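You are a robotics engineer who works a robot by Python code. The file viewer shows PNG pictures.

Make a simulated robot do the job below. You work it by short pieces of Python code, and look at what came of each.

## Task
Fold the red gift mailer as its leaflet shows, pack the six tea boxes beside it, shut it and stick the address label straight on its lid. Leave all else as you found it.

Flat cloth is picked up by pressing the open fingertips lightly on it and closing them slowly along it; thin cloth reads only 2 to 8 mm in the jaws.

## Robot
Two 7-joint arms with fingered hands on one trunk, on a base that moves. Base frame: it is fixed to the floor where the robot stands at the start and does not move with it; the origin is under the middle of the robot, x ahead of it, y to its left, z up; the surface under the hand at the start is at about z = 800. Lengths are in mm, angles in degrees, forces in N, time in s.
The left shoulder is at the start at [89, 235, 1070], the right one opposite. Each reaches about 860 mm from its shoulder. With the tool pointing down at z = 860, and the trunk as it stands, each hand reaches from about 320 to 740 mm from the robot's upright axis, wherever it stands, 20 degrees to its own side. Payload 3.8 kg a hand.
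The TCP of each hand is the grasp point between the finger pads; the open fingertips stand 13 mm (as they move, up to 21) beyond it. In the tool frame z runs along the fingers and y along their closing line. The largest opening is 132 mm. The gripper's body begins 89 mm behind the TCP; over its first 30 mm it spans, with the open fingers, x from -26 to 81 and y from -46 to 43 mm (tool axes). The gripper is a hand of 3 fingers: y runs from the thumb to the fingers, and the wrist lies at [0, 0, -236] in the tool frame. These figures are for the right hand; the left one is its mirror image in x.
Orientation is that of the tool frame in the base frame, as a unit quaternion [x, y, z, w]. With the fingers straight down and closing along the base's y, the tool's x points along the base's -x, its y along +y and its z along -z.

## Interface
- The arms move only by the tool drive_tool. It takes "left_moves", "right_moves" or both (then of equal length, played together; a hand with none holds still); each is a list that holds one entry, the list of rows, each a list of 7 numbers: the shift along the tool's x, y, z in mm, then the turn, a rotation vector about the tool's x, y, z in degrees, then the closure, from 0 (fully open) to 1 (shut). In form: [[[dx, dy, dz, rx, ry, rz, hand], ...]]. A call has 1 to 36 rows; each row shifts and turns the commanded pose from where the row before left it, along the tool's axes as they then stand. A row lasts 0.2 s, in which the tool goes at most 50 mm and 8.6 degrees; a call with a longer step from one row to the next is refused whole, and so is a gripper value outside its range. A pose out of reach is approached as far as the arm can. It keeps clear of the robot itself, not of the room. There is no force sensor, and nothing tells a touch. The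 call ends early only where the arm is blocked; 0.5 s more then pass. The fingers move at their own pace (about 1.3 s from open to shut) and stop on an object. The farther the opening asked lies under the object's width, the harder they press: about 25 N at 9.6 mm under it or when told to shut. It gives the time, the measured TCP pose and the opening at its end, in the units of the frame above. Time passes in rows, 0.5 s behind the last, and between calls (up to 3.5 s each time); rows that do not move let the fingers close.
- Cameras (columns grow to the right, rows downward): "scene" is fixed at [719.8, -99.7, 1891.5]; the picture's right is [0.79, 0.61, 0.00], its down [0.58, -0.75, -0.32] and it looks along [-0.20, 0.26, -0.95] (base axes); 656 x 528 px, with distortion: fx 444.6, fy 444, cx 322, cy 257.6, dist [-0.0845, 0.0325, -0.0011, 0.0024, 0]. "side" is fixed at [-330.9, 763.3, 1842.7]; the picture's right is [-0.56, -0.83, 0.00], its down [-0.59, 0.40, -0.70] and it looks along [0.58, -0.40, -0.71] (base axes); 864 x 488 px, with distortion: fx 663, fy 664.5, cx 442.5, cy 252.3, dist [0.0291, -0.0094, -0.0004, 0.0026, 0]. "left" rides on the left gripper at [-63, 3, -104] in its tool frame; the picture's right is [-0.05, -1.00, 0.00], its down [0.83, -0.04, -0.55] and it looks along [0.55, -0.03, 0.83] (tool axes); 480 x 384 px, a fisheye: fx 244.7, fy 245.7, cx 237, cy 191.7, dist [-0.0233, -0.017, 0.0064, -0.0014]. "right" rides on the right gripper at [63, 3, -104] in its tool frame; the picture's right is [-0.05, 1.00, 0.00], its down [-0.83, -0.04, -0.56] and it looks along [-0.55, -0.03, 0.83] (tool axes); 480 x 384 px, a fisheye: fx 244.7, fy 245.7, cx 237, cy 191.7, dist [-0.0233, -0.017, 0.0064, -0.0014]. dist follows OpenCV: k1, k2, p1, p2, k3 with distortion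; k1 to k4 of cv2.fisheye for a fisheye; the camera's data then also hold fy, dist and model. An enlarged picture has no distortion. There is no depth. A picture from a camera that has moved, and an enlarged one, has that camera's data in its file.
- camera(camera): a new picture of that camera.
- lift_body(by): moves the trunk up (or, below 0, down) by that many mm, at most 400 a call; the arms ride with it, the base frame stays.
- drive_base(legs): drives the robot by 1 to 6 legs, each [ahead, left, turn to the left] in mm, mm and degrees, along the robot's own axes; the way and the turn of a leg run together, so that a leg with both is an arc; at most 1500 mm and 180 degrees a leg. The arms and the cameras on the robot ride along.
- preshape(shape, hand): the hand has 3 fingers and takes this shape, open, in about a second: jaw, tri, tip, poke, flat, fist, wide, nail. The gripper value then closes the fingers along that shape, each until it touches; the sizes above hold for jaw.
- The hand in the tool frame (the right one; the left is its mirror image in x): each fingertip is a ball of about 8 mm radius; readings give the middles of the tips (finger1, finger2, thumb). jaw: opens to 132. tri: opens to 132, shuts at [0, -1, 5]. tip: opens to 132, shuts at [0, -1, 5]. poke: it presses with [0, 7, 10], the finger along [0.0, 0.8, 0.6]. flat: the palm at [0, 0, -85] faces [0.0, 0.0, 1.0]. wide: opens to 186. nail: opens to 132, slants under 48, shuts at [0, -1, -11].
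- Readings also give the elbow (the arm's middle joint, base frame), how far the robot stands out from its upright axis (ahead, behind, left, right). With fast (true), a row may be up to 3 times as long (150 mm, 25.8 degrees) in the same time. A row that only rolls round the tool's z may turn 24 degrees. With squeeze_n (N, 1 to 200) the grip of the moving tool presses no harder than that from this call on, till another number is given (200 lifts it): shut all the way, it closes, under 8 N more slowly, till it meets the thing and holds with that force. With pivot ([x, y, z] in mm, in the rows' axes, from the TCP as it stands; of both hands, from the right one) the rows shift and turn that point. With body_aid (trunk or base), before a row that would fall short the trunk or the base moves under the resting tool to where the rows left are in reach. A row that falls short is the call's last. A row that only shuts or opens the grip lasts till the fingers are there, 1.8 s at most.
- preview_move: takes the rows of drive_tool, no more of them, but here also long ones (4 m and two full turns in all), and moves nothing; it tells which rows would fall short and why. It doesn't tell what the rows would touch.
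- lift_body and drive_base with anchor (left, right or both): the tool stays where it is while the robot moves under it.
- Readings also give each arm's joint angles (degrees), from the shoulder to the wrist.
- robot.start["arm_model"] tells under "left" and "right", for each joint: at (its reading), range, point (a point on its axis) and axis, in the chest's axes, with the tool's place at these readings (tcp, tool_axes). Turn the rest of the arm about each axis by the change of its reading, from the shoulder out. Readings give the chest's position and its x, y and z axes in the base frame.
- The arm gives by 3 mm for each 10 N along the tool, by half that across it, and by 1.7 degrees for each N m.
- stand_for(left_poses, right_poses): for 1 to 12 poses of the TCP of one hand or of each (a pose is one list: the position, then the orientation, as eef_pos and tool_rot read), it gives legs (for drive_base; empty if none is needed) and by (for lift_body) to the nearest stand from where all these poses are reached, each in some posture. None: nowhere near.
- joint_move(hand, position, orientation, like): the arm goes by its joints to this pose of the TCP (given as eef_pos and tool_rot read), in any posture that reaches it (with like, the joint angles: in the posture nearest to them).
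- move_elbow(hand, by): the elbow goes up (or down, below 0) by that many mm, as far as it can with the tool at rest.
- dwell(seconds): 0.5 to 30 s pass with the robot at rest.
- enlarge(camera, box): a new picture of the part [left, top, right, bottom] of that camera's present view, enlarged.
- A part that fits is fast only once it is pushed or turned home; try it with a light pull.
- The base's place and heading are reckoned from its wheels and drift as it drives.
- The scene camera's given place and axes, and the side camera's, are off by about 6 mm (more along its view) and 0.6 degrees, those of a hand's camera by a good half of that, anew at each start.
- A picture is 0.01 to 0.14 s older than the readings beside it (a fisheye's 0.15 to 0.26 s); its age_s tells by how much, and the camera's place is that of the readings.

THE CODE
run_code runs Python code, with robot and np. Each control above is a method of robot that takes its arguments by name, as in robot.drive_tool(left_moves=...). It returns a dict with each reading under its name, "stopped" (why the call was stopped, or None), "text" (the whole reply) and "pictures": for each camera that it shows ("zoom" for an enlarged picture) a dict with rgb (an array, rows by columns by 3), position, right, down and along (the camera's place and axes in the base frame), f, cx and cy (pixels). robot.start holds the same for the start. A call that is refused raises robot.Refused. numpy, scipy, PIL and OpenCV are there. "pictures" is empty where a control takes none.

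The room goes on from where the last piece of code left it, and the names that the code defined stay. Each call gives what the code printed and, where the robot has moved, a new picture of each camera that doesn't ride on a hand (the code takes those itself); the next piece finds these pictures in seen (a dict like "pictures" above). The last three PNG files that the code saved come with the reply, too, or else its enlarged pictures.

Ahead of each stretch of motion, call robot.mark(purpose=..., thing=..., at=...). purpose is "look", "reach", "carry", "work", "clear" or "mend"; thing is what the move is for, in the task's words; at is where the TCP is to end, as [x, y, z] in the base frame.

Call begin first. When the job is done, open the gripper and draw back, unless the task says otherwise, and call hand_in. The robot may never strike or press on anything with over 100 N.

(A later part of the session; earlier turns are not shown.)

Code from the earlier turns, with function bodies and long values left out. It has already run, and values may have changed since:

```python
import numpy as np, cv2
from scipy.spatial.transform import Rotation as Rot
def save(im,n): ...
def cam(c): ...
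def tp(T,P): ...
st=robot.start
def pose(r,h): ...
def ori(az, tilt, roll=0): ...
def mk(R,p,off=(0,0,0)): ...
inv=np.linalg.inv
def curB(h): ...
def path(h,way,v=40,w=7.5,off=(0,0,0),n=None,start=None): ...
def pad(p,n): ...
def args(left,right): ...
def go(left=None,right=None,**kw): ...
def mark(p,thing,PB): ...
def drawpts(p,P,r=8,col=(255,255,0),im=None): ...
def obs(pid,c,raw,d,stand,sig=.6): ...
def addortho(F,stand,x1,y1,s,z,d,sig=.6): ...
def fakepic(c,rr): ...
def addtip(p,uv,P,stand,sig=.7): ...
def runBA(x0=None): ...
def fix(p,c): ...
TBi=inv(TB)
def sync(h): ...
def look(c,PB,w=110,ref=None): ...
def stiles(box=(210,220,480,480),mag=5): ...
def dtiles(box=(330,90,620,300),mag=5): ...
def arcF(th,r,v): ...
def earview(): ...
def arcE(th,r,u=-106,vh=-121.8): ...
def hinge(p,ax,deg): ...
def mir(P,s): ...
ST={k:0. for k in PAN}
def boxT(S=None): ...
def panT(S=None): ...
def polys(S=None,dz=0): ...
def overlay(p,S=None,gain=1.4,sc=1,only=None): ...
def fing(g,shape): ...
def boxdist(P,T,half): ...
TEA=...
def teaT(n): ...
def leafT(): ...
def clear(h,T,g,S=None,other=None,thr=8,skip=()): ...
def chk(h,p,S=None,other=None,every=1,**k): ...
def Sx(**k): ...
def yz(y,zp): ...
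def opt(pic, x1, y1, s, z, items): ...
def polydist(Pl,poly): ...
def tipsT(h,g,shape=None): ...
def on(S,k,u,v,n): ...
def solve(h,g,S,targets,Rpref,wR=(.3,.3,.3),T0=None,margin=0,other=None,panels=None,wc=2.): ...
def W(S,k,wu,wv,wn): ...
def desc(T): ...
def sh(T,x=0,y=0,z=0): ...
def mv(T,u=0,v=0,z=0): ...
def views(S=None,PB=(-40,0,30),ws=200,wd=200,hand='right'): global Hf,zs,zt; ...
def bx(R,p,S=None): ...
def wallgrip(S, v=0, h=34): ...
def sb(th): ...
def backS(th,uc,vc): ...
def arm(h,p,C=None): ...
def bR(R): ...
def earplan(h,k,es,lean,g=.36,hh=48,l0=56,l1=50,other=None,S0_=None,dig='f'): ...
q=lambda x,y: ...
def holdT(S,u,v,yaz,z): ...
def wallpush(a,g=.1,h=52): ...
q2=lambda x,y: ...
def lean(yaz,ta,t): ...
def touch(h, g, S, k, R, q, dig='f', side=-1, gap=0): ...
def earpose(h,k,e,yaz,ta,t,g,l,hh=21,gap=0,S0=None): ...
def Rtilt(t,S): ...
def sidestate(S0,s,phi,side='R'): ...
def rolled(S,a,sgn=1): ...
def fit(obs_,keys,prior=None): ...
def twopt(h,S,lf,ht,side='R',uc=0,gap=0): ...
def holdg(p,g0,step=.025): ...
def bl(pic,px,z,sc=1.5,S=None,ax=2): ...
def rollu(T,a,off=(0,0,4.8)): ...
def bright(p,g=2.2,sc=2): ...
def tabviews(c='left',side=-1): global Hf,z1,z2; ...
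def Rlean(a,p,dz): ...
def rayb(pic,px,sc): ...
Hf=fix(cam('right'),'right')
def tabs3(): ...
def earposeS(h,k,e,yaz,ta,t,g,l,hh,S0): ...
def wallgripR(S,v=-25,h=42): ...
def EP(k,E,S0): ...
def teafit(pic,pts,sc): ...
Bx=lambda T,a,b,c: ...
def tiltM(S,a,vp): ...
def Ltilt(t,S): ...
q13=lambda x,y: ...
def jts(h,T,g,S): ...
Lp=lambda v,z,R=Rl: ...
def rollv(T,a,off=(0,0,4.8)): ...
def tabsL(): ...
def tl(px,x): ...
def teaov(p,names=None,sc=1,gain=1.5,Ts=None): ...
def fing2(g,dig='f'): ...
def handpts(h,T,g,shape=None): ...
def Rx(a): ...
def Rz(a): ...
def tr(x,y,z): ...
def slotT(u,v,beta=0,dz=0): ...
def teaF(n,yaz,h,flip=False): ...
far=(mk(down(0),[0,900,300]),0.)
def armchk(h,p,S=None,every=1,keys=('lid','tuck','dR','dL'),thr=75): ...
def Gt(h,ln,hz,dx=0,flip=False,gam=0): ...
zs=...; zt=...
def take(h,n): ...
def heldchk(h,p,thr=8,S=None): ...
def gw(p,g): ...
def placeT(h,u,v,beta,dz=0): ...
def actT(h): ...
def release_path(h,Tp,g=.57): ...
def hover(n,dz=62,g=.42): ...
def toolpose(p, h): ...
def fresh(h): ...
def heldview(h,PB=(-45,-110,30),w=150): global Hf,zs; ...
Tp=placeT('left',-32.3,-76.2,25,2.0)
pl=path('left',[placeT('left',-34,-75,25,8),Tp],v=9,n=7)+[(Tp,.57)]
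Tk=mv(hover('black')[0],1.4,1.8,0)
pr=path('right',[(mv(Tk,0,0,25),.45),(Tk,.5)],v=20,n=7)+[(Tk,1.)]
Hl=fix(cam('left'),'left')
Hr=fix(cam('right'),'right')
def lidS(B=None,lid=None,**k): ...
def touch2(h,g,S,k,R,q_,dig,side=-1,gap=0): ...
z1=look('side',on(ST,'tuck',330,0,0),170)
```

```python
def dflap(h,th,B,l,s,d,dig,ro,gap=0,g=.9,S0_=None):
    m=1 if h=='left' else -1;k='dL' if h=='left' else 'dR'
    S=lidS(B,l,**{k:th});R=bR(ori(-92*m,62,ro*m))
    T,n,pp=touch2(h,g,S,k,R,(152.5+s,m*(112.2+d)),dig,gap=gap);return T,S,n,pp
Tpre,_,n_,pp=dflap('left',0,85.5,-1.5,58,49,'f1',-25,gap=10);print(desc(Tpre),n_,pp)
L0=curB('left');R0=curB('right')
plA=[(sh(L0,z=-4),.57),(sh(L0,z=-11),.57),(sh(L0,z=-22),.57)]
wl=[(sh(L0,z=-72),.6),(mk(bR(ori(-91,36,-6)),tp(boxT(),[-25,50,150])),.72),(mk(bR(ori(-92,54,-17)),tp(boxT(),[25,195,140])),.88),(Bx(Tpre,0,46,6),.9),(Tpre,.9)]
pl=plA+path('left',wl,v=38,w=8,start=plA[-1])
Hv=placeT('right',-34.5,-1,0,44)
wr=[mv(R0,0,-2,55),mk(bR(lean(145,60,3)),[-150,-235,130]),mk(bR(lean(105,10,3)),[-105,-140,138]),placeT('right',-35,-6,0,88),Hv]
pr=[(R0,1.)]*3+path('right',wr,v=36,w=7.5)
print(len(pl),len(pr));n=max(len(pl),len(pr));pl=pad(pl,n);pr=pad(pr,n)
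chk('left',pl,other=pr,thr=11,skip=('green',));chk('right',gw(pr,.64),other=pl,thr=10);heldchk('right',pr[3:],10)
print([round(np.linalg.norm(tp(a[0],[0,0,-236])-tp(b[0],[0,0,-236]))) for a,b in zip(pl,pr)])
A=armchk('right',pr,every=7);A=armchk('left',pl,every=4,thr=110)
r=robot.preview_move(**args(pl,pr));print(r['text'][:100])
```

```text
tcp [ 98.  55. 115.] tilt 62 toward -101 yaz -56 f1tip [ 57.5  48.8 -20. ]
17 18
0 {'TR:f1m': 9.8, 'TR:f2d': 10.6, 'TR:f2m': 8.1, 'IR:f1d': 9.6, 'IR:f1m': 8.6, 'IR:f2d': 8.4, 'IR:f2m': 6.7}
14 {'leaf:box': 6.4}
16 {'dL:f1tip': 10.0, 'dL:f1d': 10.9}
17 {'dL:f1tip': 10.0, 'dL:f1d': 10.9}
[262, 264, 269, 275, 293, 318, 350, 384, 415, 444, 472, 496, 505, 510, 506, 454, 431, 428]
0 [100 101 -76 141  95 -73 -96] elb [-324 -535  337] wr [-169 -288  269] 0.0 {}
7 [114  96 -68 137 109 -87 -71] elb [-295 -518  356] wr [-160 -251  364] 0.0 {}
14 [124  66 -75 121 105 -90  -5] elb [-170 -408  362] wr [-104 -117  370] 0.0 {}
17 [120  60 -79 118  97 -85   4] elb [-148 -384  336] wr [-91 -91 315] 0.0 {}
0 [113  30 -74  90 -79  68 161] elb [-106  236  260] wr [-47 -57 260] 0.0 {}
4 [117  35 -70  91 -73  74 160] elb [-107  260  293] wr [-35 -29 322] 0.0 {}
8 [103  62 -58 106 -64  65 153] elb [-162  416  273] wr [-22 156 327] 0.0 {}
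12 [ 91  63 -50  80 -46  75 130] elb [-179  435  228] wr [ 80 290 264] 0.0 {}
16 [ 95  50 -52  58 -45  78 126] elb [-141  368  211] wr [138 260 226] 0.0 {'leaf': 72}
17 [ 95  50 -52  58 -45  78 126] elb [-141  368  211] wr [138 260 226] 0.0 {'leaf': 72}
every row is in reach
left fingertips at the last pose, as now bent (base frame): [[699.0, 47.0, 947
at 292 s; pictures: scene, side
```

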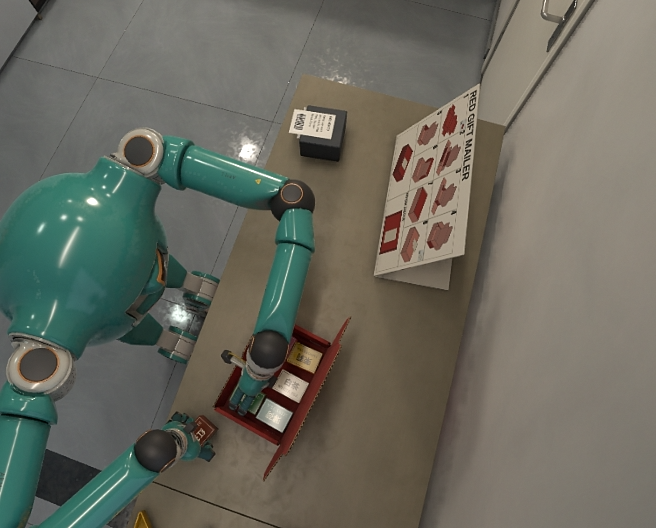

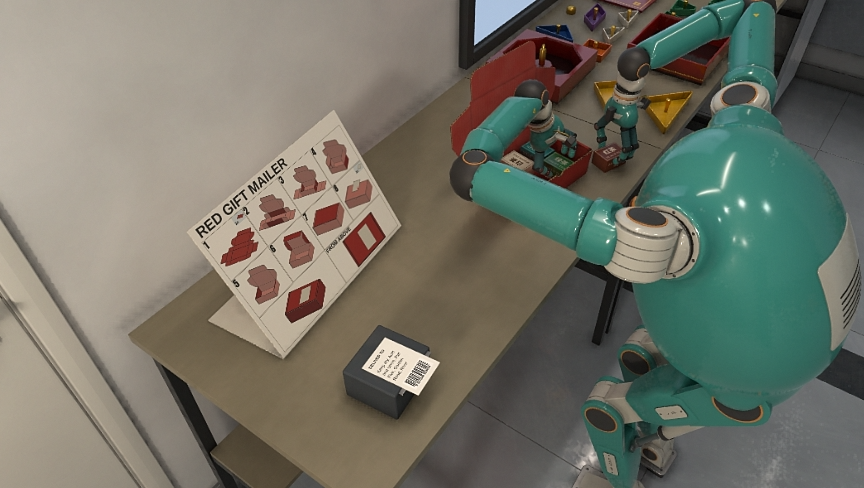

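```python
def dflap(h,th,B,l,s,d,dig,ro,gap=0,g=.9,az=-92,ti=62):
    m=1 if h=='left' else -1;k='dL' if h=='left' else 'dR'
    S=lidS(B,l,**{k:th});R=bR(ori(az*m,ti,ro*m))
    T,n,pp=touch2(h,g,S,k,R,(152.5+s,m*(112.2+d)),dig,gap=gap);return T,S,n,pp
Tpre,_,n_,pp=dflap('left',0,85.5,-1.5,58,49,'f1',-30,gap=9,az=-87,ti=56);print(desc(Tpre),n_,pp)
wl=[(sh(L0,z=-72),.6),(mk(bR(ori(-89,36,-6)),tp(boxT(),[-25,50,150])),.72),(mk(bR(ori(-86,50,-20)),tp(boxT(),[25,192,140])),.88),(Bx(Tpre,1,40,6),.9),(Tpre,.9)]
pl=pad(plA+path('left',wl,v=38,w=8,start=plA[-1]),len(pr))
chk('left',pl[3:],other=pr[3:],thr=26,skip=('green','IR','TR','SR','eFR','SL','TL','IL','F'))
print(len(pl),len(pr))
```

```text
tcp [ 94.  58. 116.] tilt 56 toward -96 yaz -50 f1tip [ 57.5  48.8 -19. ]
9 {'dL:f1tip': 17.8, 'dL:f1d': 18.0, 'dL:f1m': 17.9, 'dL:f2tip': 15.8, 'dL:f2d': 17.2, 'dL:f2m': 20.6}
10 {'dL:f1tip': 20.8, 'dL:f1d': 23.1}
11 {'dL:f1tip': 10.9, 'dL:f1d': 11.8, 'dL:f1m': 14.1, 'dL:f1p': 25.7}
12 {'dL:f1tip': 9.0, 'dL:f1d': 10.0, 'dL:f1m': 11.1, 'dL:f1p': 16.2, 'dL:thtip': 17.2, 'dL:thd': 19.4}
13 {'dL:f1tip': 9.0, 'dL:f1d': 10.0, 'dL:f1m': 11.1, 'dL:f1p': 16.2, 'dL:thtip': 17.2, 'dL:thd': 19.4}
14 {'dL:f1tip': 9.0, 'dL:f1d': 10.0, 'dL:f1m': 11.1, 'dL:f1p': 16.2, 'dL:thtip': 17.2, 'dL:thd': 19.4}
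18 18
at 292 s; pictures: none, as the robot has not moved
```

```python
mark('carry','black tea box',placeT('right',-31,-2,0))
go(pl,pr)
heldview('right',(-55,-90,30),170)
Hl=fix(cam('left'),'left');save(overlay(Hl,ST,sc=2,gain=1.5,only=['dL','lid','tuck','B','SL']),'c')
```

```text
t 296.5
left tcp [ 95.8  57.5 115.5] err [ 1.6 -0.4 -0.6] rot [-0.   0.3 -0.1] w 13.2 
   tips [[91.6, 43.2, 128.6], [112.8, 48.4, 117.7], [88.0, 62.9, 102.5]] tool [[-11.9, 15.1, 4.9], [12.5, 14.1, 4.7], [-0.5, -15.7, 3.5]] 
   q [ 96.  54. -55.  67. -49.  72. 140.] elbow [-151.  388.  225.]
right tcp [-80.  -94.5  77.9] err [-1.1 -1.9 -1.4] rot [-0.1 -0.2  0.3] w 45.5 
   tips [[-86.8, -62.0, 71.9], [-63.5, -66.4, 72.4], [-83.0, -124.6, 73.9]] tool [[12.0, 31.1, 5.3], [-11.7, 30.3, 6.1], [-1.3, -30.2, 4.1]] 
   q [117.  59. -76. 118.  96. -87.   4.] elbow [-148. -387.  325.]
held in box frame [-35.2  -3.1  61.2]
at 297 s; pictures: scene, side, b.png, a.png, c.png
```

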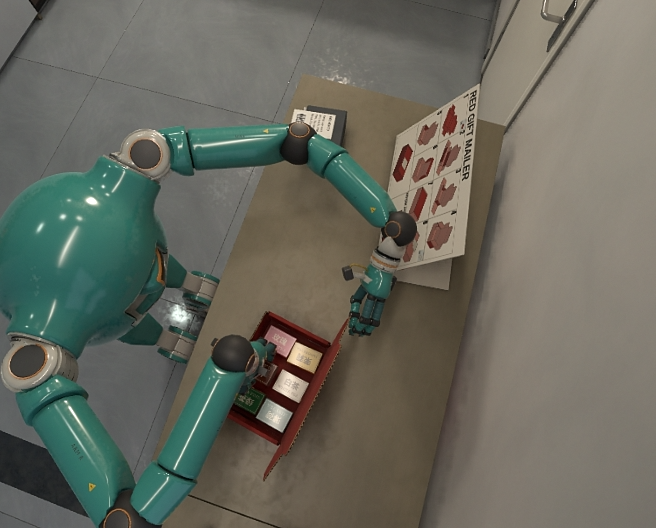

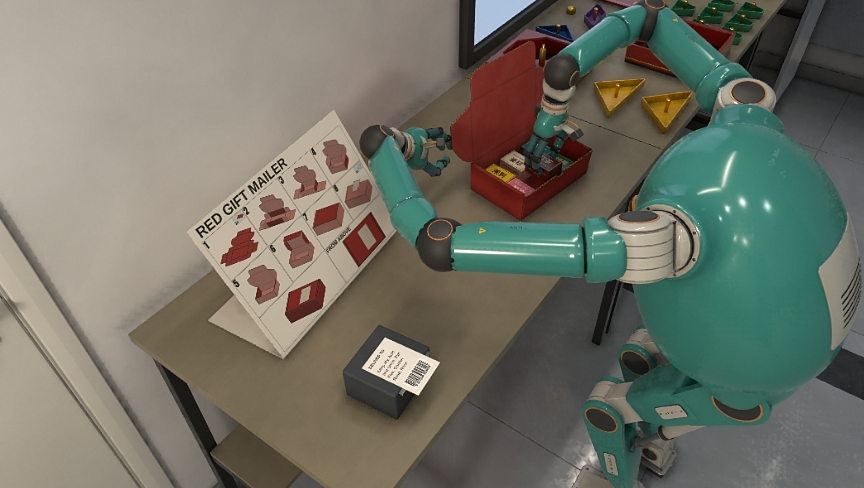

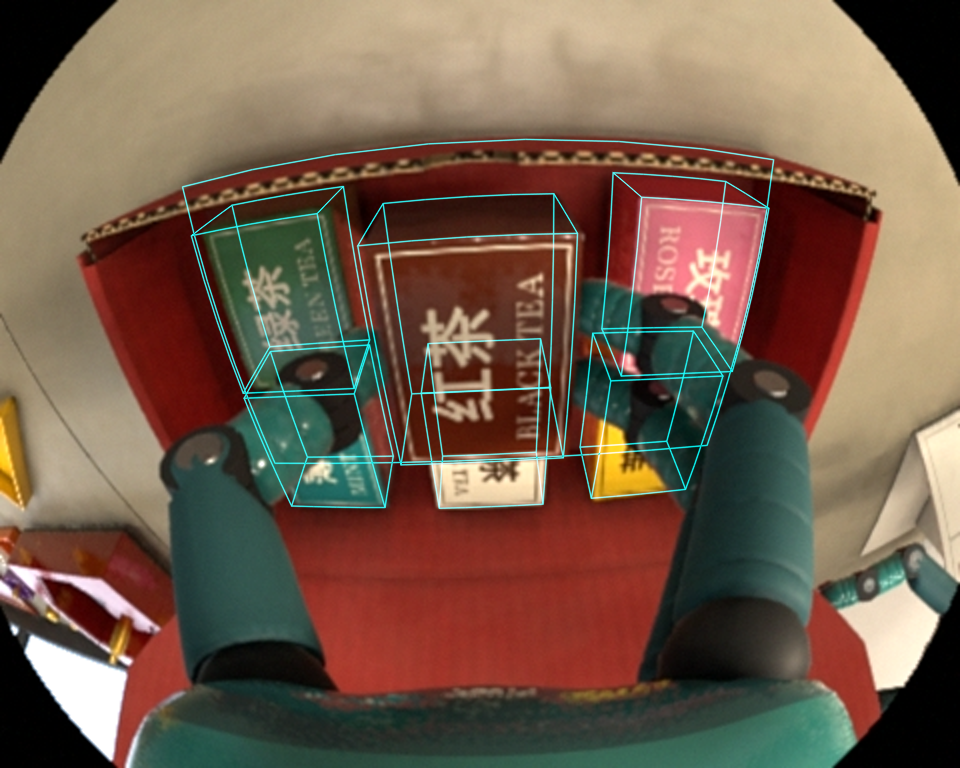

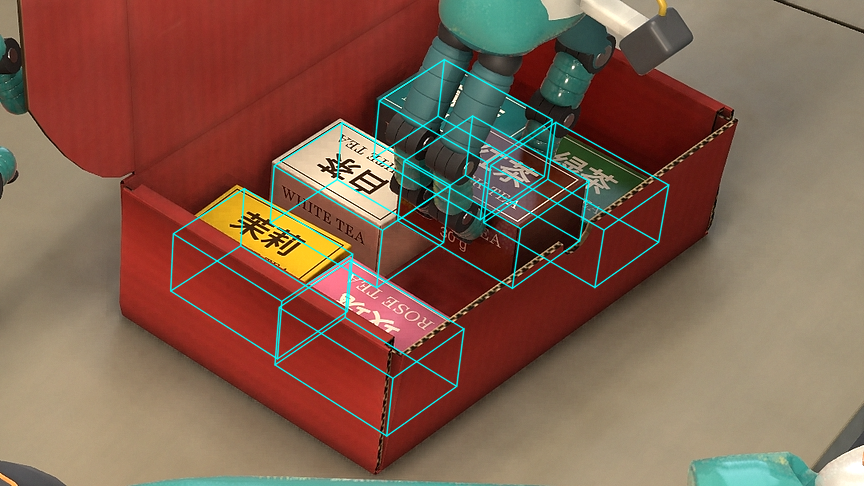

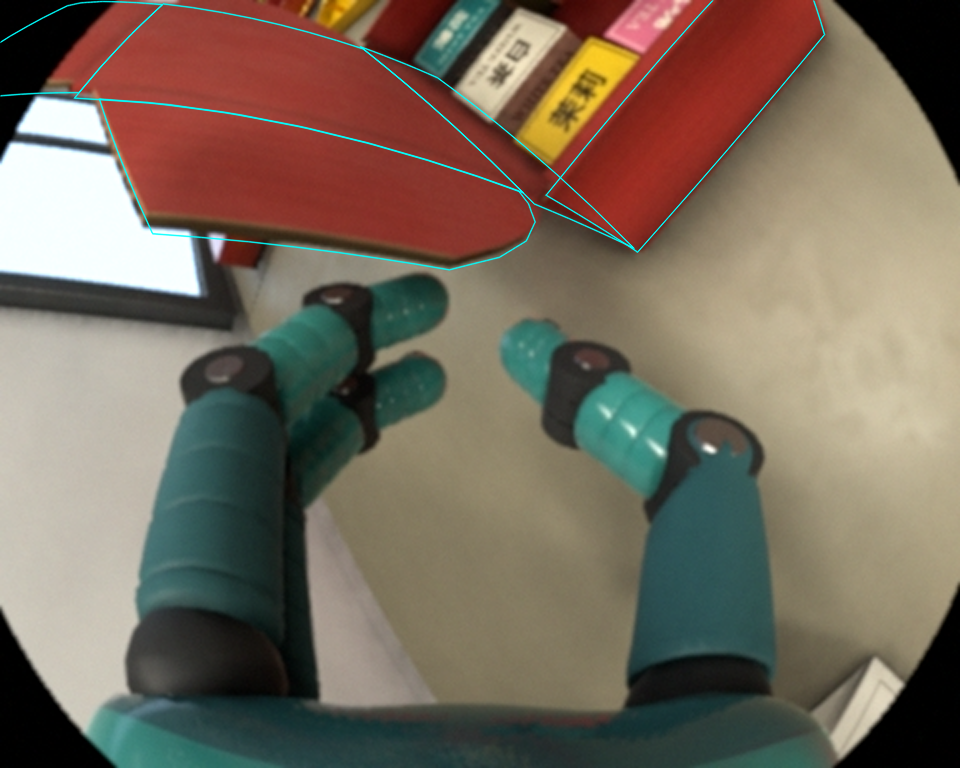

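```python
TEA['green']=[*tp(boxT(),[-32,-73.5,0])[:2],ST['yaw'],2.3]
Tp=placeT('right',-29.8,.6,0,.3);TpP=mv(Tp,z=-5)
print(clear('right',mv(Tp,0,-1.8,-1.5),.64,other=far,thr=7))
pr=path('right',[placeT('right',-32.5,.6,0,13),Tp],v=13,n=6)+[(mv(Tp,z=-3),1.),(TpP,1.)]
mark('carry','black tea box',Tp)
go(None,pr,squeeze_n=200)
DW=[]
for th,B,l,s,d,dig,ro,az,ti in [(2,86,-1,58,49,'f1',-30,-87,56),(15,90,7,58,49,'f1',-28,-88,57),(45,90,4,58,47,'f1',-20,-90,59),(70,88,0,58,47,'f1',-10,-92,61),(90,85.5,-1.5,59,30,'f2',-2,-92,62),(107,85,-2.5,60,39,'f2',0,-92,62),(124,84.5,-4,60,47,'f2',0,-92,62)]:
    T,S,n_,pp=dflap('left',th,B,l,s,d,dig,ro,az=az,ti=ti);DW.append((T,S))
    print(th,n_,pp.round(),(inv(boxT())@T)[:3,3].round(),{k:v for k,v in clear('left',T,.9,S,thr=14).items() if k[:2]!='dL'})
```

```text
{'rose:f1d': 2.2, 'rose:f1m': 2.5, 'rose:f2d': 3.0, 'rose:f2m': 3.6, 'green:thd': 5.0}
t 298.3
left tcp [ 95.   58.3 116.2] err [0.7 0.4 0.1] rot [-0.   0.3 -0.1] w 13.2 
   tips [[90.1, 43.6, 129.0], [111.6, 48.9, 118.9], [87.2, 63.8, 103.2]] tool [[-12.4, 14.9, 5.4], [11.9, 14.4, 4.7], [-0.5, -15.7, 3.5]] 
   q [ 96.  54. -56.  67. -49.  71. 140.] elbow [-151.  390.  228.]
right tcp [-75.9 -91.8  33.3] err [-1.9 -0.   2.7] rot [ 0.2 -0.4  0.2] w 44.4 
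   tips [[-82.4, -60.9, 27.8], [-58.8, -64.2, 29.1], [-80.1, -121.3, 29.6]] tool [[11.5, 29.5, 5.0], [-12.3, 29.9, 5.1], [-0.1, -29.8, 3.6]] 
   q [114.  58. -81. 118.  90. -82.   4.] elbow [-144. -383.  307.]
2 f1tip [ 58.  49. -10.] [100. 176. 117.] {}
15 f1tip [ 58.  49. -10.] [ 73. 177. 117.] {}
45 f1tip [ 58.  47. -10.] [ 56. 166. 116.] {}
70 f1tip [ 58.  47. -10.] [ 53. 150. 120.] {}
90 f2tip [ 60.  30. -10.] [ 50. 134. 124.] {}
107 f2tip [ 60.  39. -10.] [ 42. 122. 126.] {}
124 f2tip [ 60.  47. -10.] [ 41. 106. 128.] {}
at 298 s; pictures: scene, side
```

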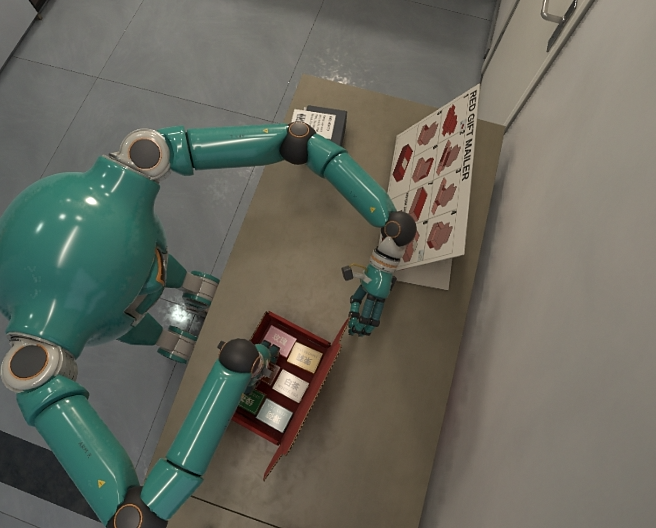

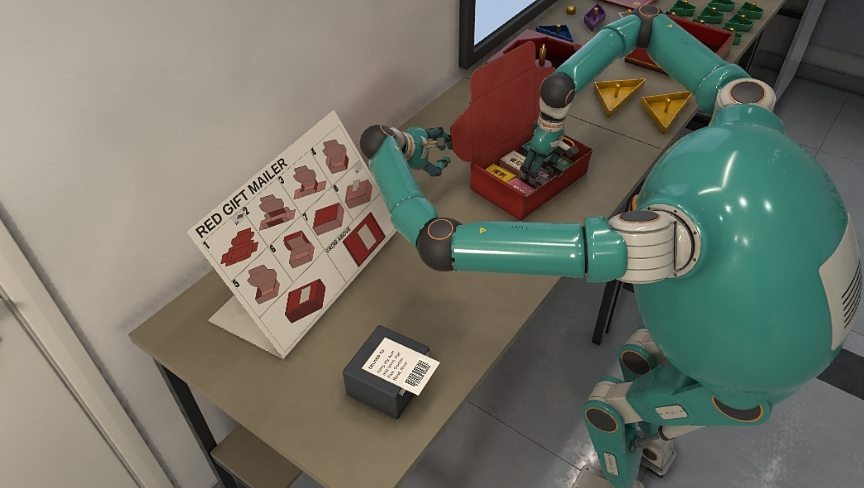

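```python
TEA['black']=[*tp(boxT(),[-31.5,.5,0])[:2],ST['yaw'],2.3]
pl=path('left',[T for T,S in DW[:4]],v=12,w=5)
pr=[(mv(TpP,z=-1.5),1.)]
print(len(pl))
mark('work','left dust flap of the lid',pl[-1][0])
go(pl,pr)
ST.update(DW[3][1])
def lidviews(hand='left',PB=(10,-90,130)):
    global zs,zt,Hf
    zs=look('side',PB,210);save(overlay(zs,ST,sc=1.3,only=['lid','tuck','dL','dR','B','F','floor']),'a')
    Hf=fix(cam(hand),hand);save(overlay(Hf,ST,sc=2,only=['lid','tuck','dL','dR','B','IL','IR']),'b')
    zt=look('scene',(PB[0]-20,PB[1],PB[2]-30),210);save(overlay(zt,ST,sc=1.5,only=['lid','tuck','dL','dR','B','F','floor']),'c')
lidviews()
```

```text
9
t 300.6
left tcp [ 31.6  43.7 120.7] err [0.1 2.1 0.1] rot [ 0.3  0.2 -0.3] w 13.3 
   tips [[20.2, 36.3, 130.3], [43.6, 31.1, 128.9], [29.3, 48.7, 105.6]] tool [[-11.9, 11.1, 3.7], [11.9, 14.4, 4.7], [-0.5, -15.7, 3.5]] 
   q [ 88.  58. -50.  82. -48.  69. 122.] elbow [-171.  416.  205.]
right tcp [-76.9 -92.1  33.1] err [-3.  -0.3  4. ] rot [ 0.1 -0.3  0.2] w 44.7 
   tips [[-83.4, -61.2, 27.6], [-59.8, -64.1, 29.7], [-81.1, -121.5, 30.3]] tool [[11.5, 29.5, 5.0], [-12.4, 30.3, 4.2], [-0.2, -29.7, 2.7]] 
   q [114.  58. -81. 118.  90. -82.   4.] elbow [-144. -383.  307.]
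at 301 s; pictures: scene, side, a.png, b.png, c.png
```

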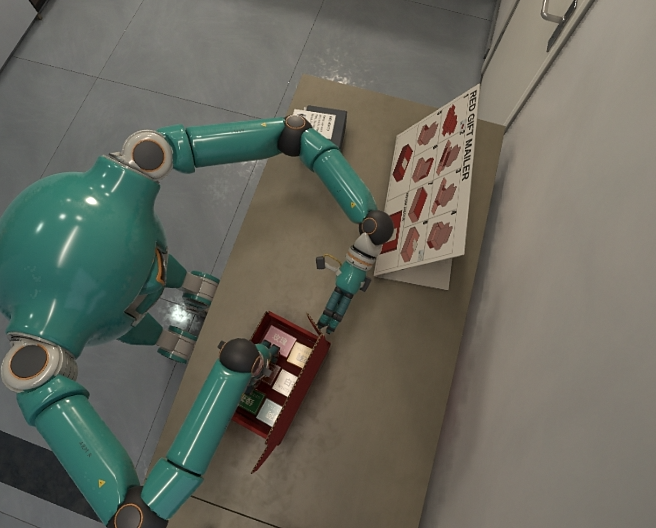

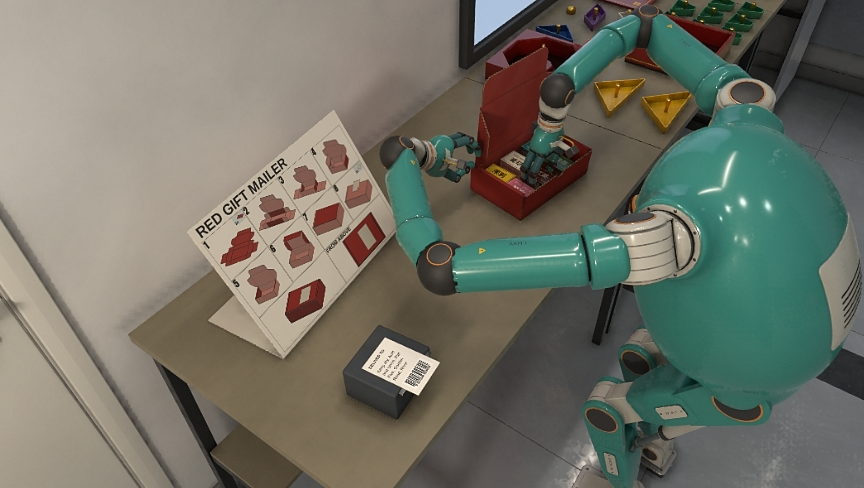

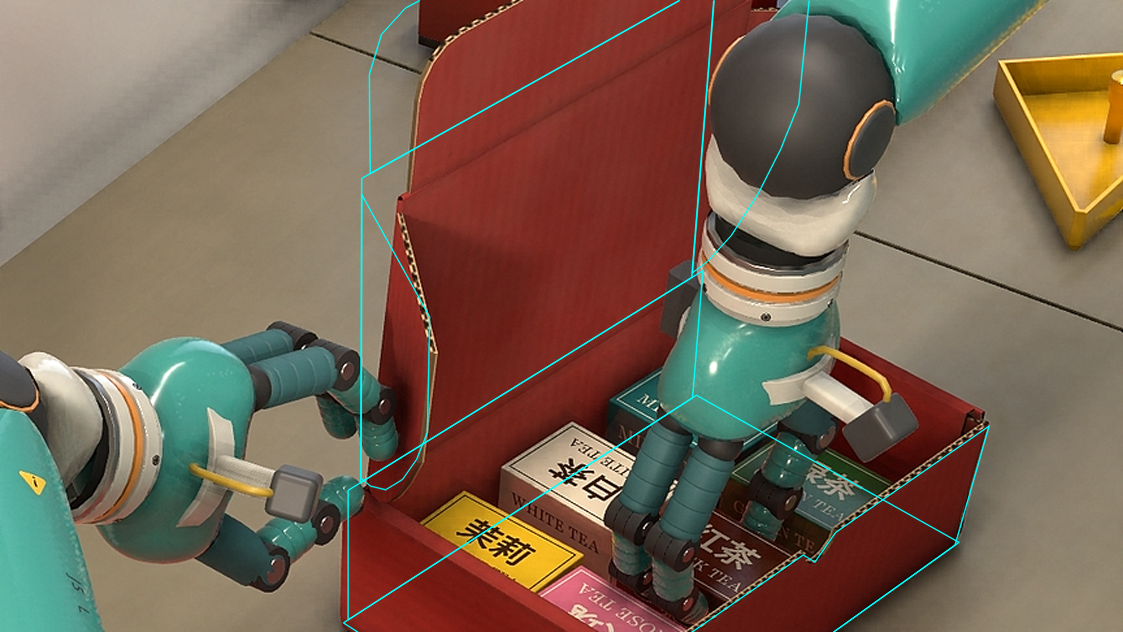

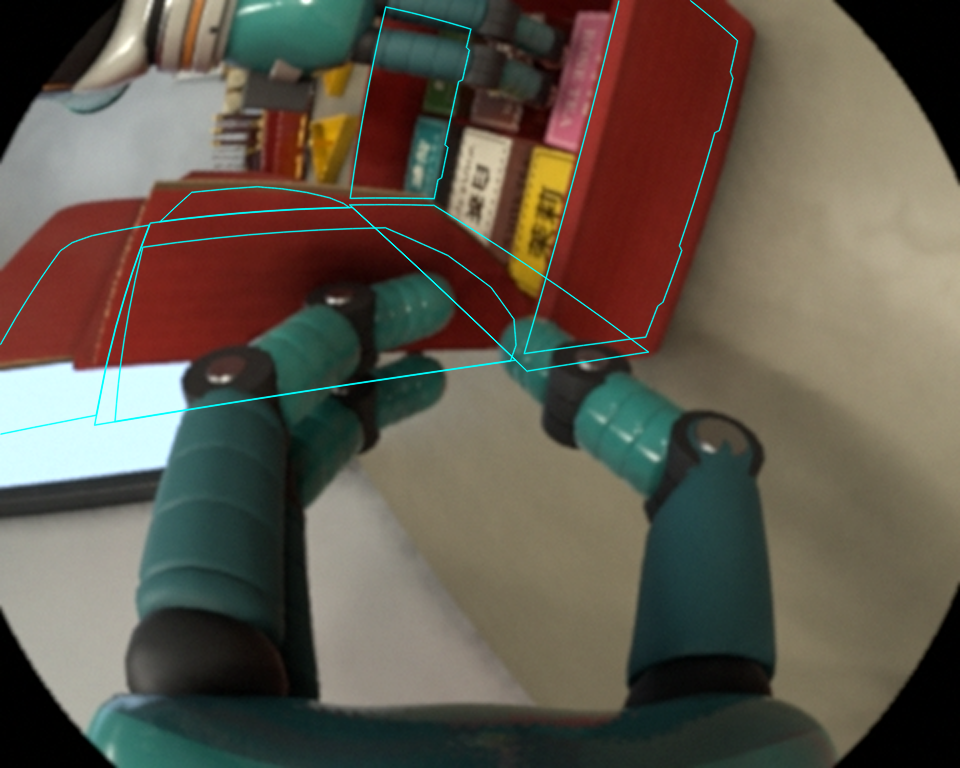

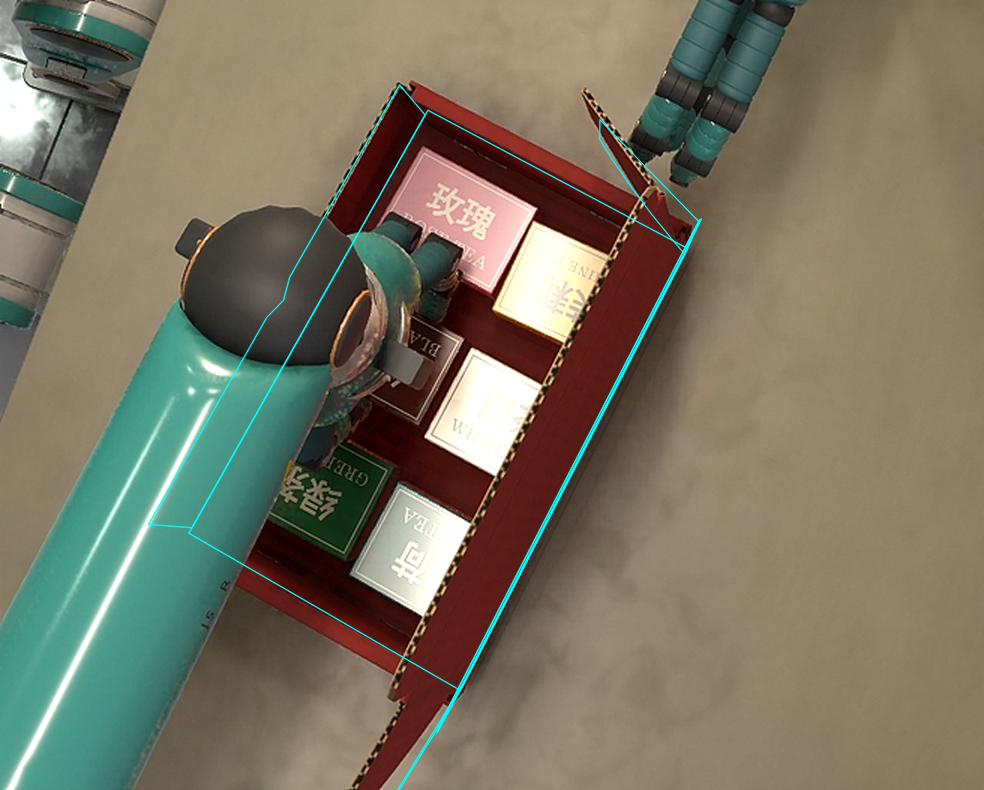

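```python
ob=[(zs,'lid',(306.6,112.2),q13(400,196)),(zs,'dL',(277,175.5),q13(436,353)),(zt,'dL',(277,175.5),q(585,92)),(Hf,'dL',(277,175.5),q2(153,186)),(Hf,'dL',(220,175.5),q2(433,195)),(Hf,'lid',(306.6,112.2),q2(76,366)),(zs,'B',(152.5,112.2),q13(367,490))]
fit(ob,['B','lid','dL'])
Tk=inv(panT()['dL'])
for d_ in ('f1','f2'): print(d_,(tp(Tk@TBi@pose(st,'left'),tipsT('left',.9)[d_])-[152.5,112.2,0]).round(1))
print(on(ST,'dL',157,122,-2.2)[2],on(ST,'dL',165,137,-2.2)[2])
```

```text
{'B': 94.3, 'lid': -1.4, 'dL': 60.7} res [-0.6  1.4  1.1 -0.7 -1.8 -1.9  2.8  0.9 -2.4  2.   1.5 -0.2  2.8  0.2]
f1 [ 61.1  37.8 -10.6]
f2 [ 56.2  17.9 -23. ]
77.60820992955144 84.93044173085568
at 301 s; pictures: none, as the robot has not moved
```

```python
DW2=[]
for th,B,l,s,d,dig,ro,az,ti in [(78,92,-1,60,44,'f1',-6,-92,62),(93,90,-1.5,60,30,'f2',-1,-92,62),(107,88.5,-2,60,40,'f2',0,-92,62),(121,87,-2.5,60,47,'f2',0,-92,62)]:
    T,S,n_,pp=dflap('left',th,B,l,s,d,dig,ro,az=az,ti=ti);DW2.append((T,S))
    print(th,n_,pp.round(),(inv(boxT())@T)[:3,3].round(),{k:v for k,v in clear('left',T,.9,S,thr=14).items() if k[:2]!='dL'})
pl=path('left',[T for T,S in DW2],v=10,w=5);print(len(pl))
mark('work','left dust flap of the lid',pl[-1][0])
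go(pl)
ST.update(DW2[-1][1]);lidviews()
```

```text
78 f1tip [ 60.  44. -10.] [ 46. 143. 120.] {}
93 f2tip [ 60.  30. -10.] [ 39. 133. 123.] {}
107 f2tip [ 60.  40. -10.] [ 33. 122. 124.] {}
121 f2tip [ 60.  47. -10.] [ 32. 109. 126.] {}
7
t 303.1
left tcp [  3.8   5.  127.4] err [-0.5  1.1  0.7] rot [ 0.4  0.2 -0.2] w 12.6 
   tips [[-10.6, -4.0, 138.0], [14.6, -7.5, 135.8], [4.1, 9.4, 111.9]] tool [[-12.4, 14.8, 5.3], [13.0, 12.3, 4.9], [-0.5, -15.7, 3.5]] 
   q [ 87.  57. -49.  90. -51.  63. 118.] elbow [-171.  412.  198.]
right tcp [-76.7 -92.1  33.1] err [-2.7 -0.3  4. ] rot [ 0.1 -0.3  0.1] w 44.7 
   tips [[-84.0, -61.7, 27.3], [-59.5, -64.1, 29.7], [-81.0, -121.4, 30.3]] tool [[12.3, 28.8, 5.2], [-12.4, 30.3, 4.2], [-0.2, -29.7, 2.7]] 
   q [114.  58. -81. 118.  90. -82.   4.] elbow [-144. -383.  307.]
at 303 s; pictures: scene, side, a.png, b.png, c.png
```

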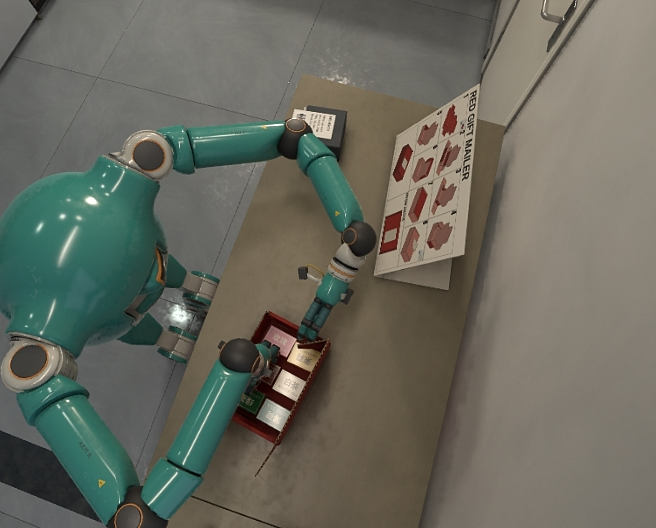

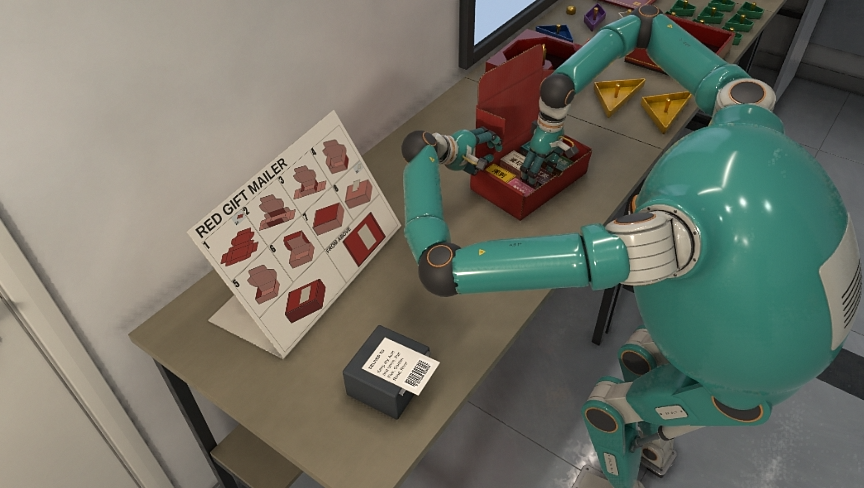

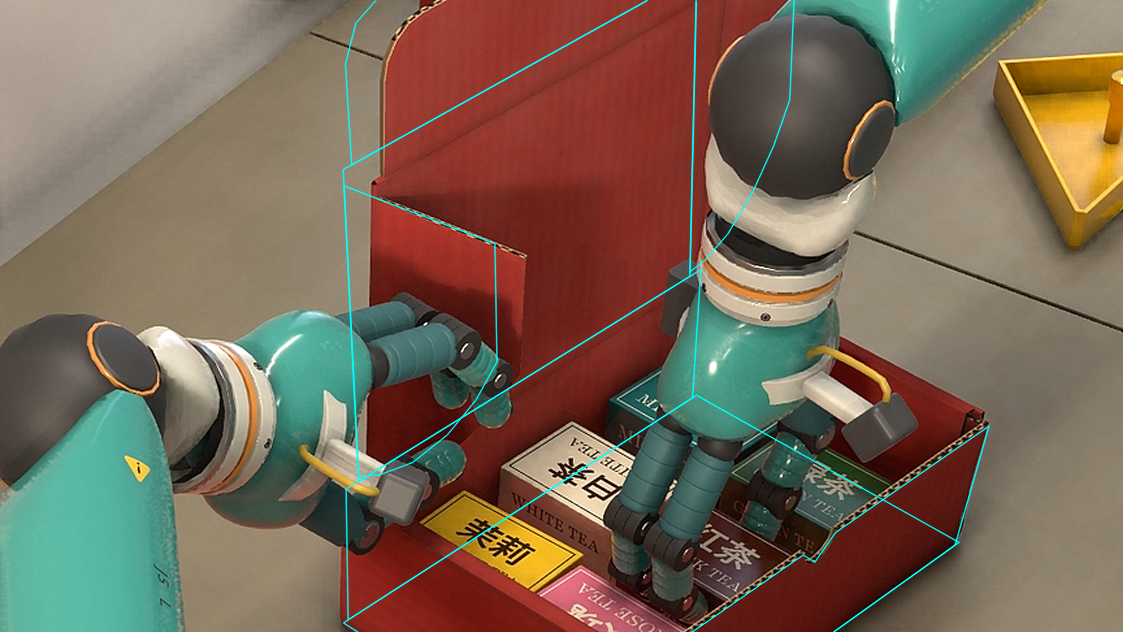

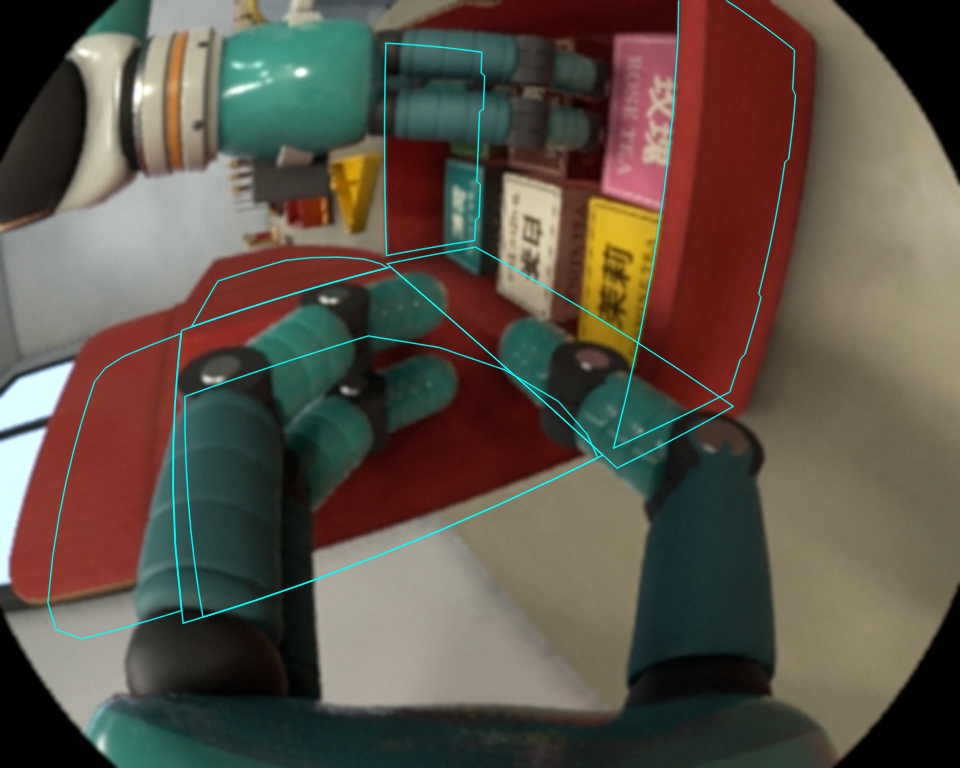

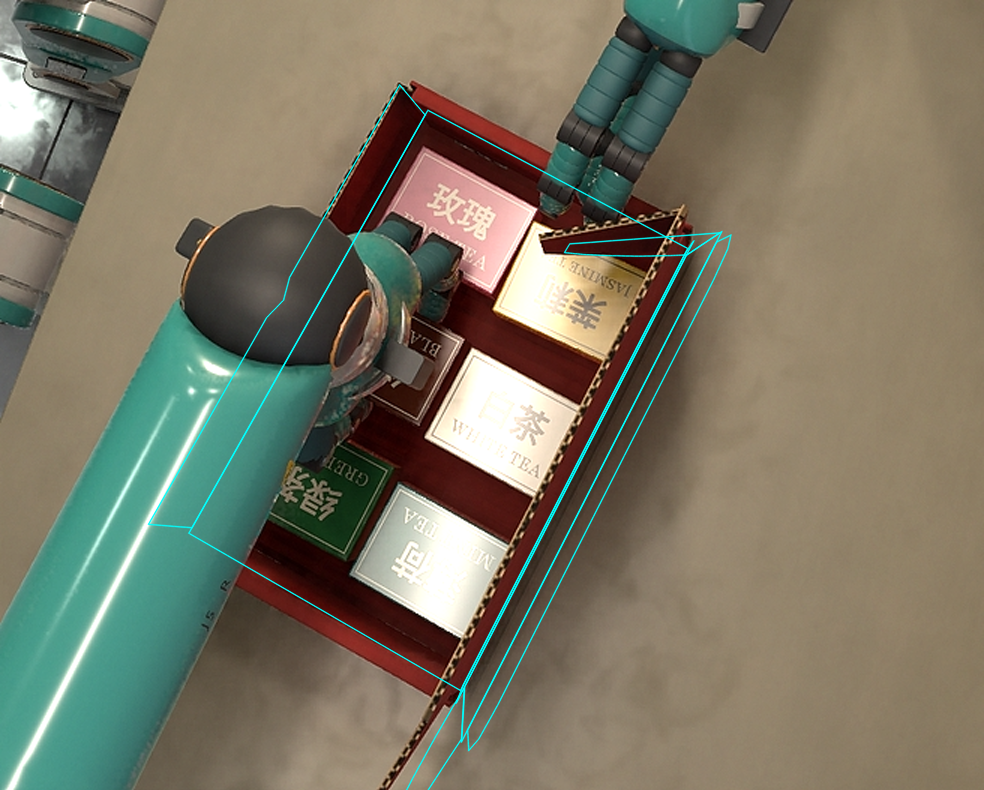

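```python
ob=[(zs,'lid',(306.6,112.2),q13(374,181)),(zs,'dL',(277,175.5),q13(526,256)),(zt,'dL',(277,175.5),q(541,237)),(zt,'lid',(306.6,112.2),q(683,207)),(zs,'B',(152.5,112.2),q13(362,485))]
fit(ob,['B','lid','dL'])
Sn=lidS(88,-1.5,dL=83);ST.update(Sn)
def tuckT(S,t=42,v=-85,lead=0):
    Tk=panT(S)['tuck'];vv=boxT(S)[:3,1]
    R=yz(-Tk[:3,2],vv);R=Rot.from_rotvec(-vv*np.radians(lead)).as_matrix()@R
    return mk(R,tp(Tk,[306.6+t,v,-1.1]),[0,-.5,4.6])
L0=curB('left');R0=curB('right')
ThL=mk(Ltilt(20,ST),tp(boxT(),[-30,119.8,57]),[0,-.5,4.6])
wl=[(Bx(L0,1,24,0),.9),(Bx(L0,-6,52,0),.86),(mk(Ltilt(36,ST),tp(boxT(),[-26,140,118])),.76),(Bx(ThL,0,1,34),.74),(ThL,.76)]
pl=path('left',wl,v=24,w=7)
Sl=[lidS(dL=max(83,128-12*i)) for i in range(len(pl))]
print(len(pl));chk('left',pl,Sl,thr=9)
TwR=tuckT(ST,42,-137)
prA=[(mv(R0,z=5),.62),(mv(R0,z=7),.58),(mv(R0,z=16),.58)]
Rm=lambda f:Rot.from_rotvec(f*Rot.from_matrix(TwR[:3,:3]@R0[:3,:3].T).as_rotvec()).as_matrix()@R0[:3,:3]
wr=[(mv(R0,0,-3,70),.6),(mk(Rm(.25),tp(boxT(),[-28,-70,160])),.65),(mk(Rm(.65),tp(boxT(),[25,-165,235])),.72),(Bx(TwR,-8,-22,0),.74),(TwR,.74)]
pr=prA+path('right',wr,v=40,w=8.3,start=prA[-1]);print(len(pr))
chk('right',pr,other=[(ThL,.95)],thr=14,skip=('black','rose','green','white','mint','jasmine'))
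A=armchk('right',pr+[(tuckT(lidS(tuck=a),lead=a/4),1) for a in (0,30,60,90)],every=3,thr=0)
```

```text
{'B': 89.9, 'lid': -0.1, 'dL': 125.5} res [ 0.1  1.7 -1.1  2.1 -0.8  1.3  0.4  2.   1.1 -0.2]
12
22
0 [114  58 -81 117  91 -82   4] elb [-142 -381  308] wr [-86 -90 270] 0.0 {}
3 [117  59 -79 117  95 -85   4] elb [-145 -383  323] wr [-86 -90 299] 0.0 {}
6 [118  72 -71 115 112 -86  -1] elb [-188 -439  346] wr [ -63 -168  372] 0.0 {}
9 [111  86 -67 108 131 -83  -8] elb [-249 -496  341] wr [ -35 -291  381] 0.0 {}
12 [104  94 -67  95 150 -86 -14] elb [-289 -521  337] wr [ -13 -412  370] 0.0 {}
15 [ 83  94 -48  86 163 -86  -6] elb [-301 -532  306] wr [  -8 -482  336] 0.1 {}
18 [ 53  84 -11  86 163 -77  12] elb [-316 -540  231] wr [ -25 -506  290] 0.0 {}
21 [ 55  78 -11  86 161 -68  20] elb [-297 -528  201] wr [  -9 -486  269] 0.0 {}
24 [ 48  62   5 100 139 -64 -39] elb [-298 -499  119] wr [ -40 -429  252] 0.0 {}
25 [ 46  54  11 102 130 -69 -73] elb [-301 -476   80] wr [ -47 -428  232] 0.0 {}
at 303 s; pictures: none, as the robot has not moved
```

```python
ST.update(B=88.5,lid=-1,dL=82)
TpreR,_,n_,pp=dflap('right',5,86,-1.5,58,49,'f1',-30,gap=8,az=-89,ti=56);print(desc(TpreR),n_,pp)
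wr=[(mv(R0,0,-3,66),.6),(mk(bR(ori(88,20,8)),tp(boxT(),[-26,-85,140])),.72),(mk(bR(ori(88,46,20)),tp(boxT(),[22,-196,142])),.88),(Bx(TpreR,1,-42,6),.9),(TpreR,.9)]
pr=prA+path('right',wr,v=36,w=8,start=prA[-1]);print(len(pr))
chk('right',pr,other=[(ThL,.95)],thr=13,skip=('black','rose','green','white','mint','jasmine'))
A=armchk('right',pr,every=4,thr=0)
A=armchk('left',pl,every=4,thr=100)
r=robot.preview_move(**args(pad(pl,len(pr)),pr));print(r['text'][:100])
```

```text
tcp [  32. -290.  117.] tilt 56 toward 80 yaz 34 f1tip [ 57.5  48.8 -18. ]
17
0 [114  58 -81 117  91 -82   4] elb [-142 -381  308] wr [-86 -90 270] 0.0 {}
4 [120  60 -77 117  98 -87   3] elb [-149 -385  339] wr [-86 -93 330] 0.0 {}
8 [109  96 -68 124 117 -68 -16] elb [-296 -522  347] wr [-101 -296  356] 0.0 {}
12 [ 96 107 -77 100 154 -62 -58] elb [-355 -543  345] wr [ -66 -489  291] 0.0 {}
16 [ 95  94 -78  86 159 -62 -58] elb [-291 -527  312] wr [  -2 -483  249] 0.0 {}
0 [ 87  57 -48  90 -50  64 117] elb [-173  417  198] wr [ 47 218 237] 0.0 {}
4 [ 90  67 -51 102 -57  65 129] elb [-192  449  236] wr [  4 227 278] 0.0 {}
8 [107  60 -63 109 -75  76 154] elb [-153  398  285] wr [-39 124 324] 0.0 {}
11 [105  57 -67 109 -81  75 156] elb [-145  386  268] wr [-43 106 284] 0.0 {}
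every row is in reach
left fingertips at the last pose, as now bent (base frame): [[547.0, -27.0, 86
at 303 s; pictures: scene, side
```

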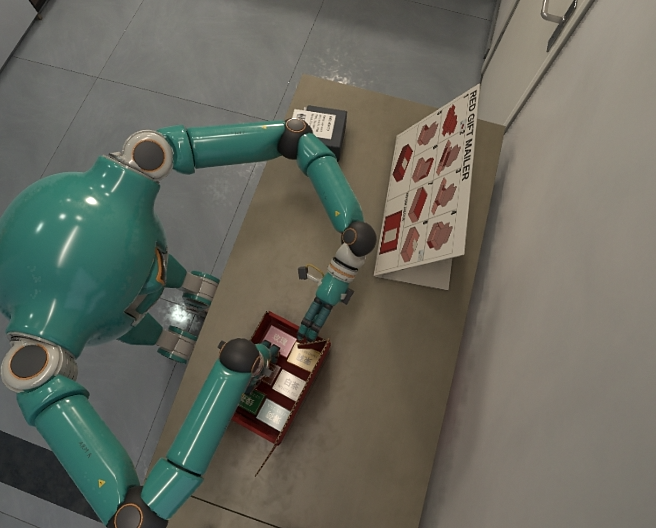

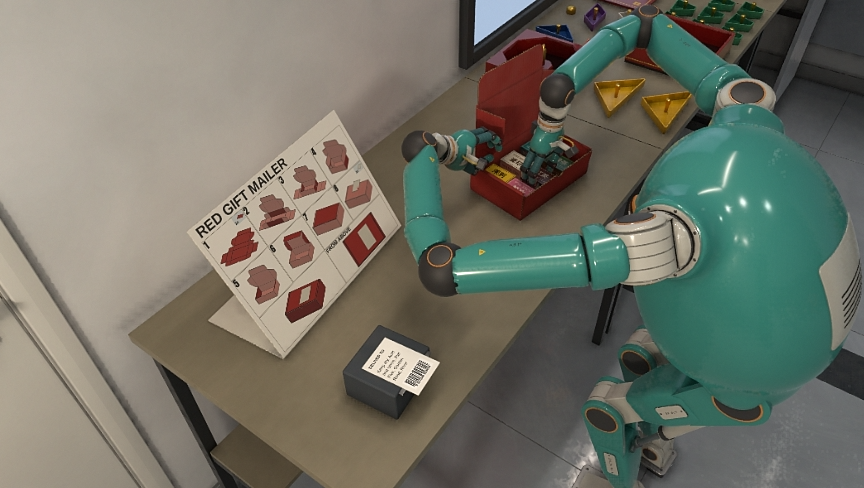

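```python
TpreR,_,n_,pp=dflap('right',5,86,-1.5,57,49,'f1',-34,gap=8,az=-84,ti=53);print(desc(TpreR),n_,pp)
wr=[(mv(R0,0,-3,66),.6),(mk(bR(ori(86,20,8)),tp(boxT(),[-26,-85,140])),.72),(mk(bR(ori(84,44,22)),tp(boxT(),[22,-196,142])),.88),(Bx(TpreR,1,-42,6),.9),(TpreR,.9)]
pr=[(R0,1.)]*4+prA+path('right',wr,v=36,w=8,start=prA[-1])
pl2=pl+[(ThL,.86),(ThL,.94),(ThL,1.),(ThL,1.),(ThL,1.),(mv(ThL,z=-2),1.),(mv(ThL,z=-3.5),1.)]
n=max(len(pl2),len(pr));pl2=pad(pl2,n);pr=pad(pr,n);print(n)
chk('right',pr,other=pl2,thr=7.5,skip=('black','rose','green','white','mint','jasmine'))
mark('reach','right dust flap of the lid',TpreR)
go(pl2,pr)
lidviews('right')
```

```text
tcp [  30. -291.  117.] tilt 53 toward 75 yaz 27 f1tip [ 57.5  48.8 -18. ]
21
t 307.9
left tcp [-54.9  25.5  59.2] err [ 0.5 -0.4  0.2] rot [-0.2  0.1  0.1] w 8.0 
   tips [[-68.6, 16.1, 57.9], [-45.5, 12.8, 57.7], [-53.8, 35.9, 51.9]] tool [[-12.1, 10.3, 5.2], [11.3, 9.9, 5.2], [-0.5, -12.3, 3.2]] 
   q [105.  57. -68. 109. -81.  73. 156.] elbow [-146.  389.  272.]
right tcp [  27.1 -291.9  116.2] err [-2.5 -1.3 -0.4] rot [-0.2 -0.  -0.1] w 13.0 
   tips [[29.8, -276.8, 128.6], [46.6, -289.3, 118.2], [17.5, -293.6, 102.9]] tool [[11.8, 15.1, 4.7], [-11.6, 15.3, 4.9], [0.0, -15.8, 4.7]] 
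   q [ 91.  97. -73.  92. 154. -57. -46.] elbow [-308. -533.  316.]
at 308 s; pictures: scene, side, a.png, b.png, c.png
```

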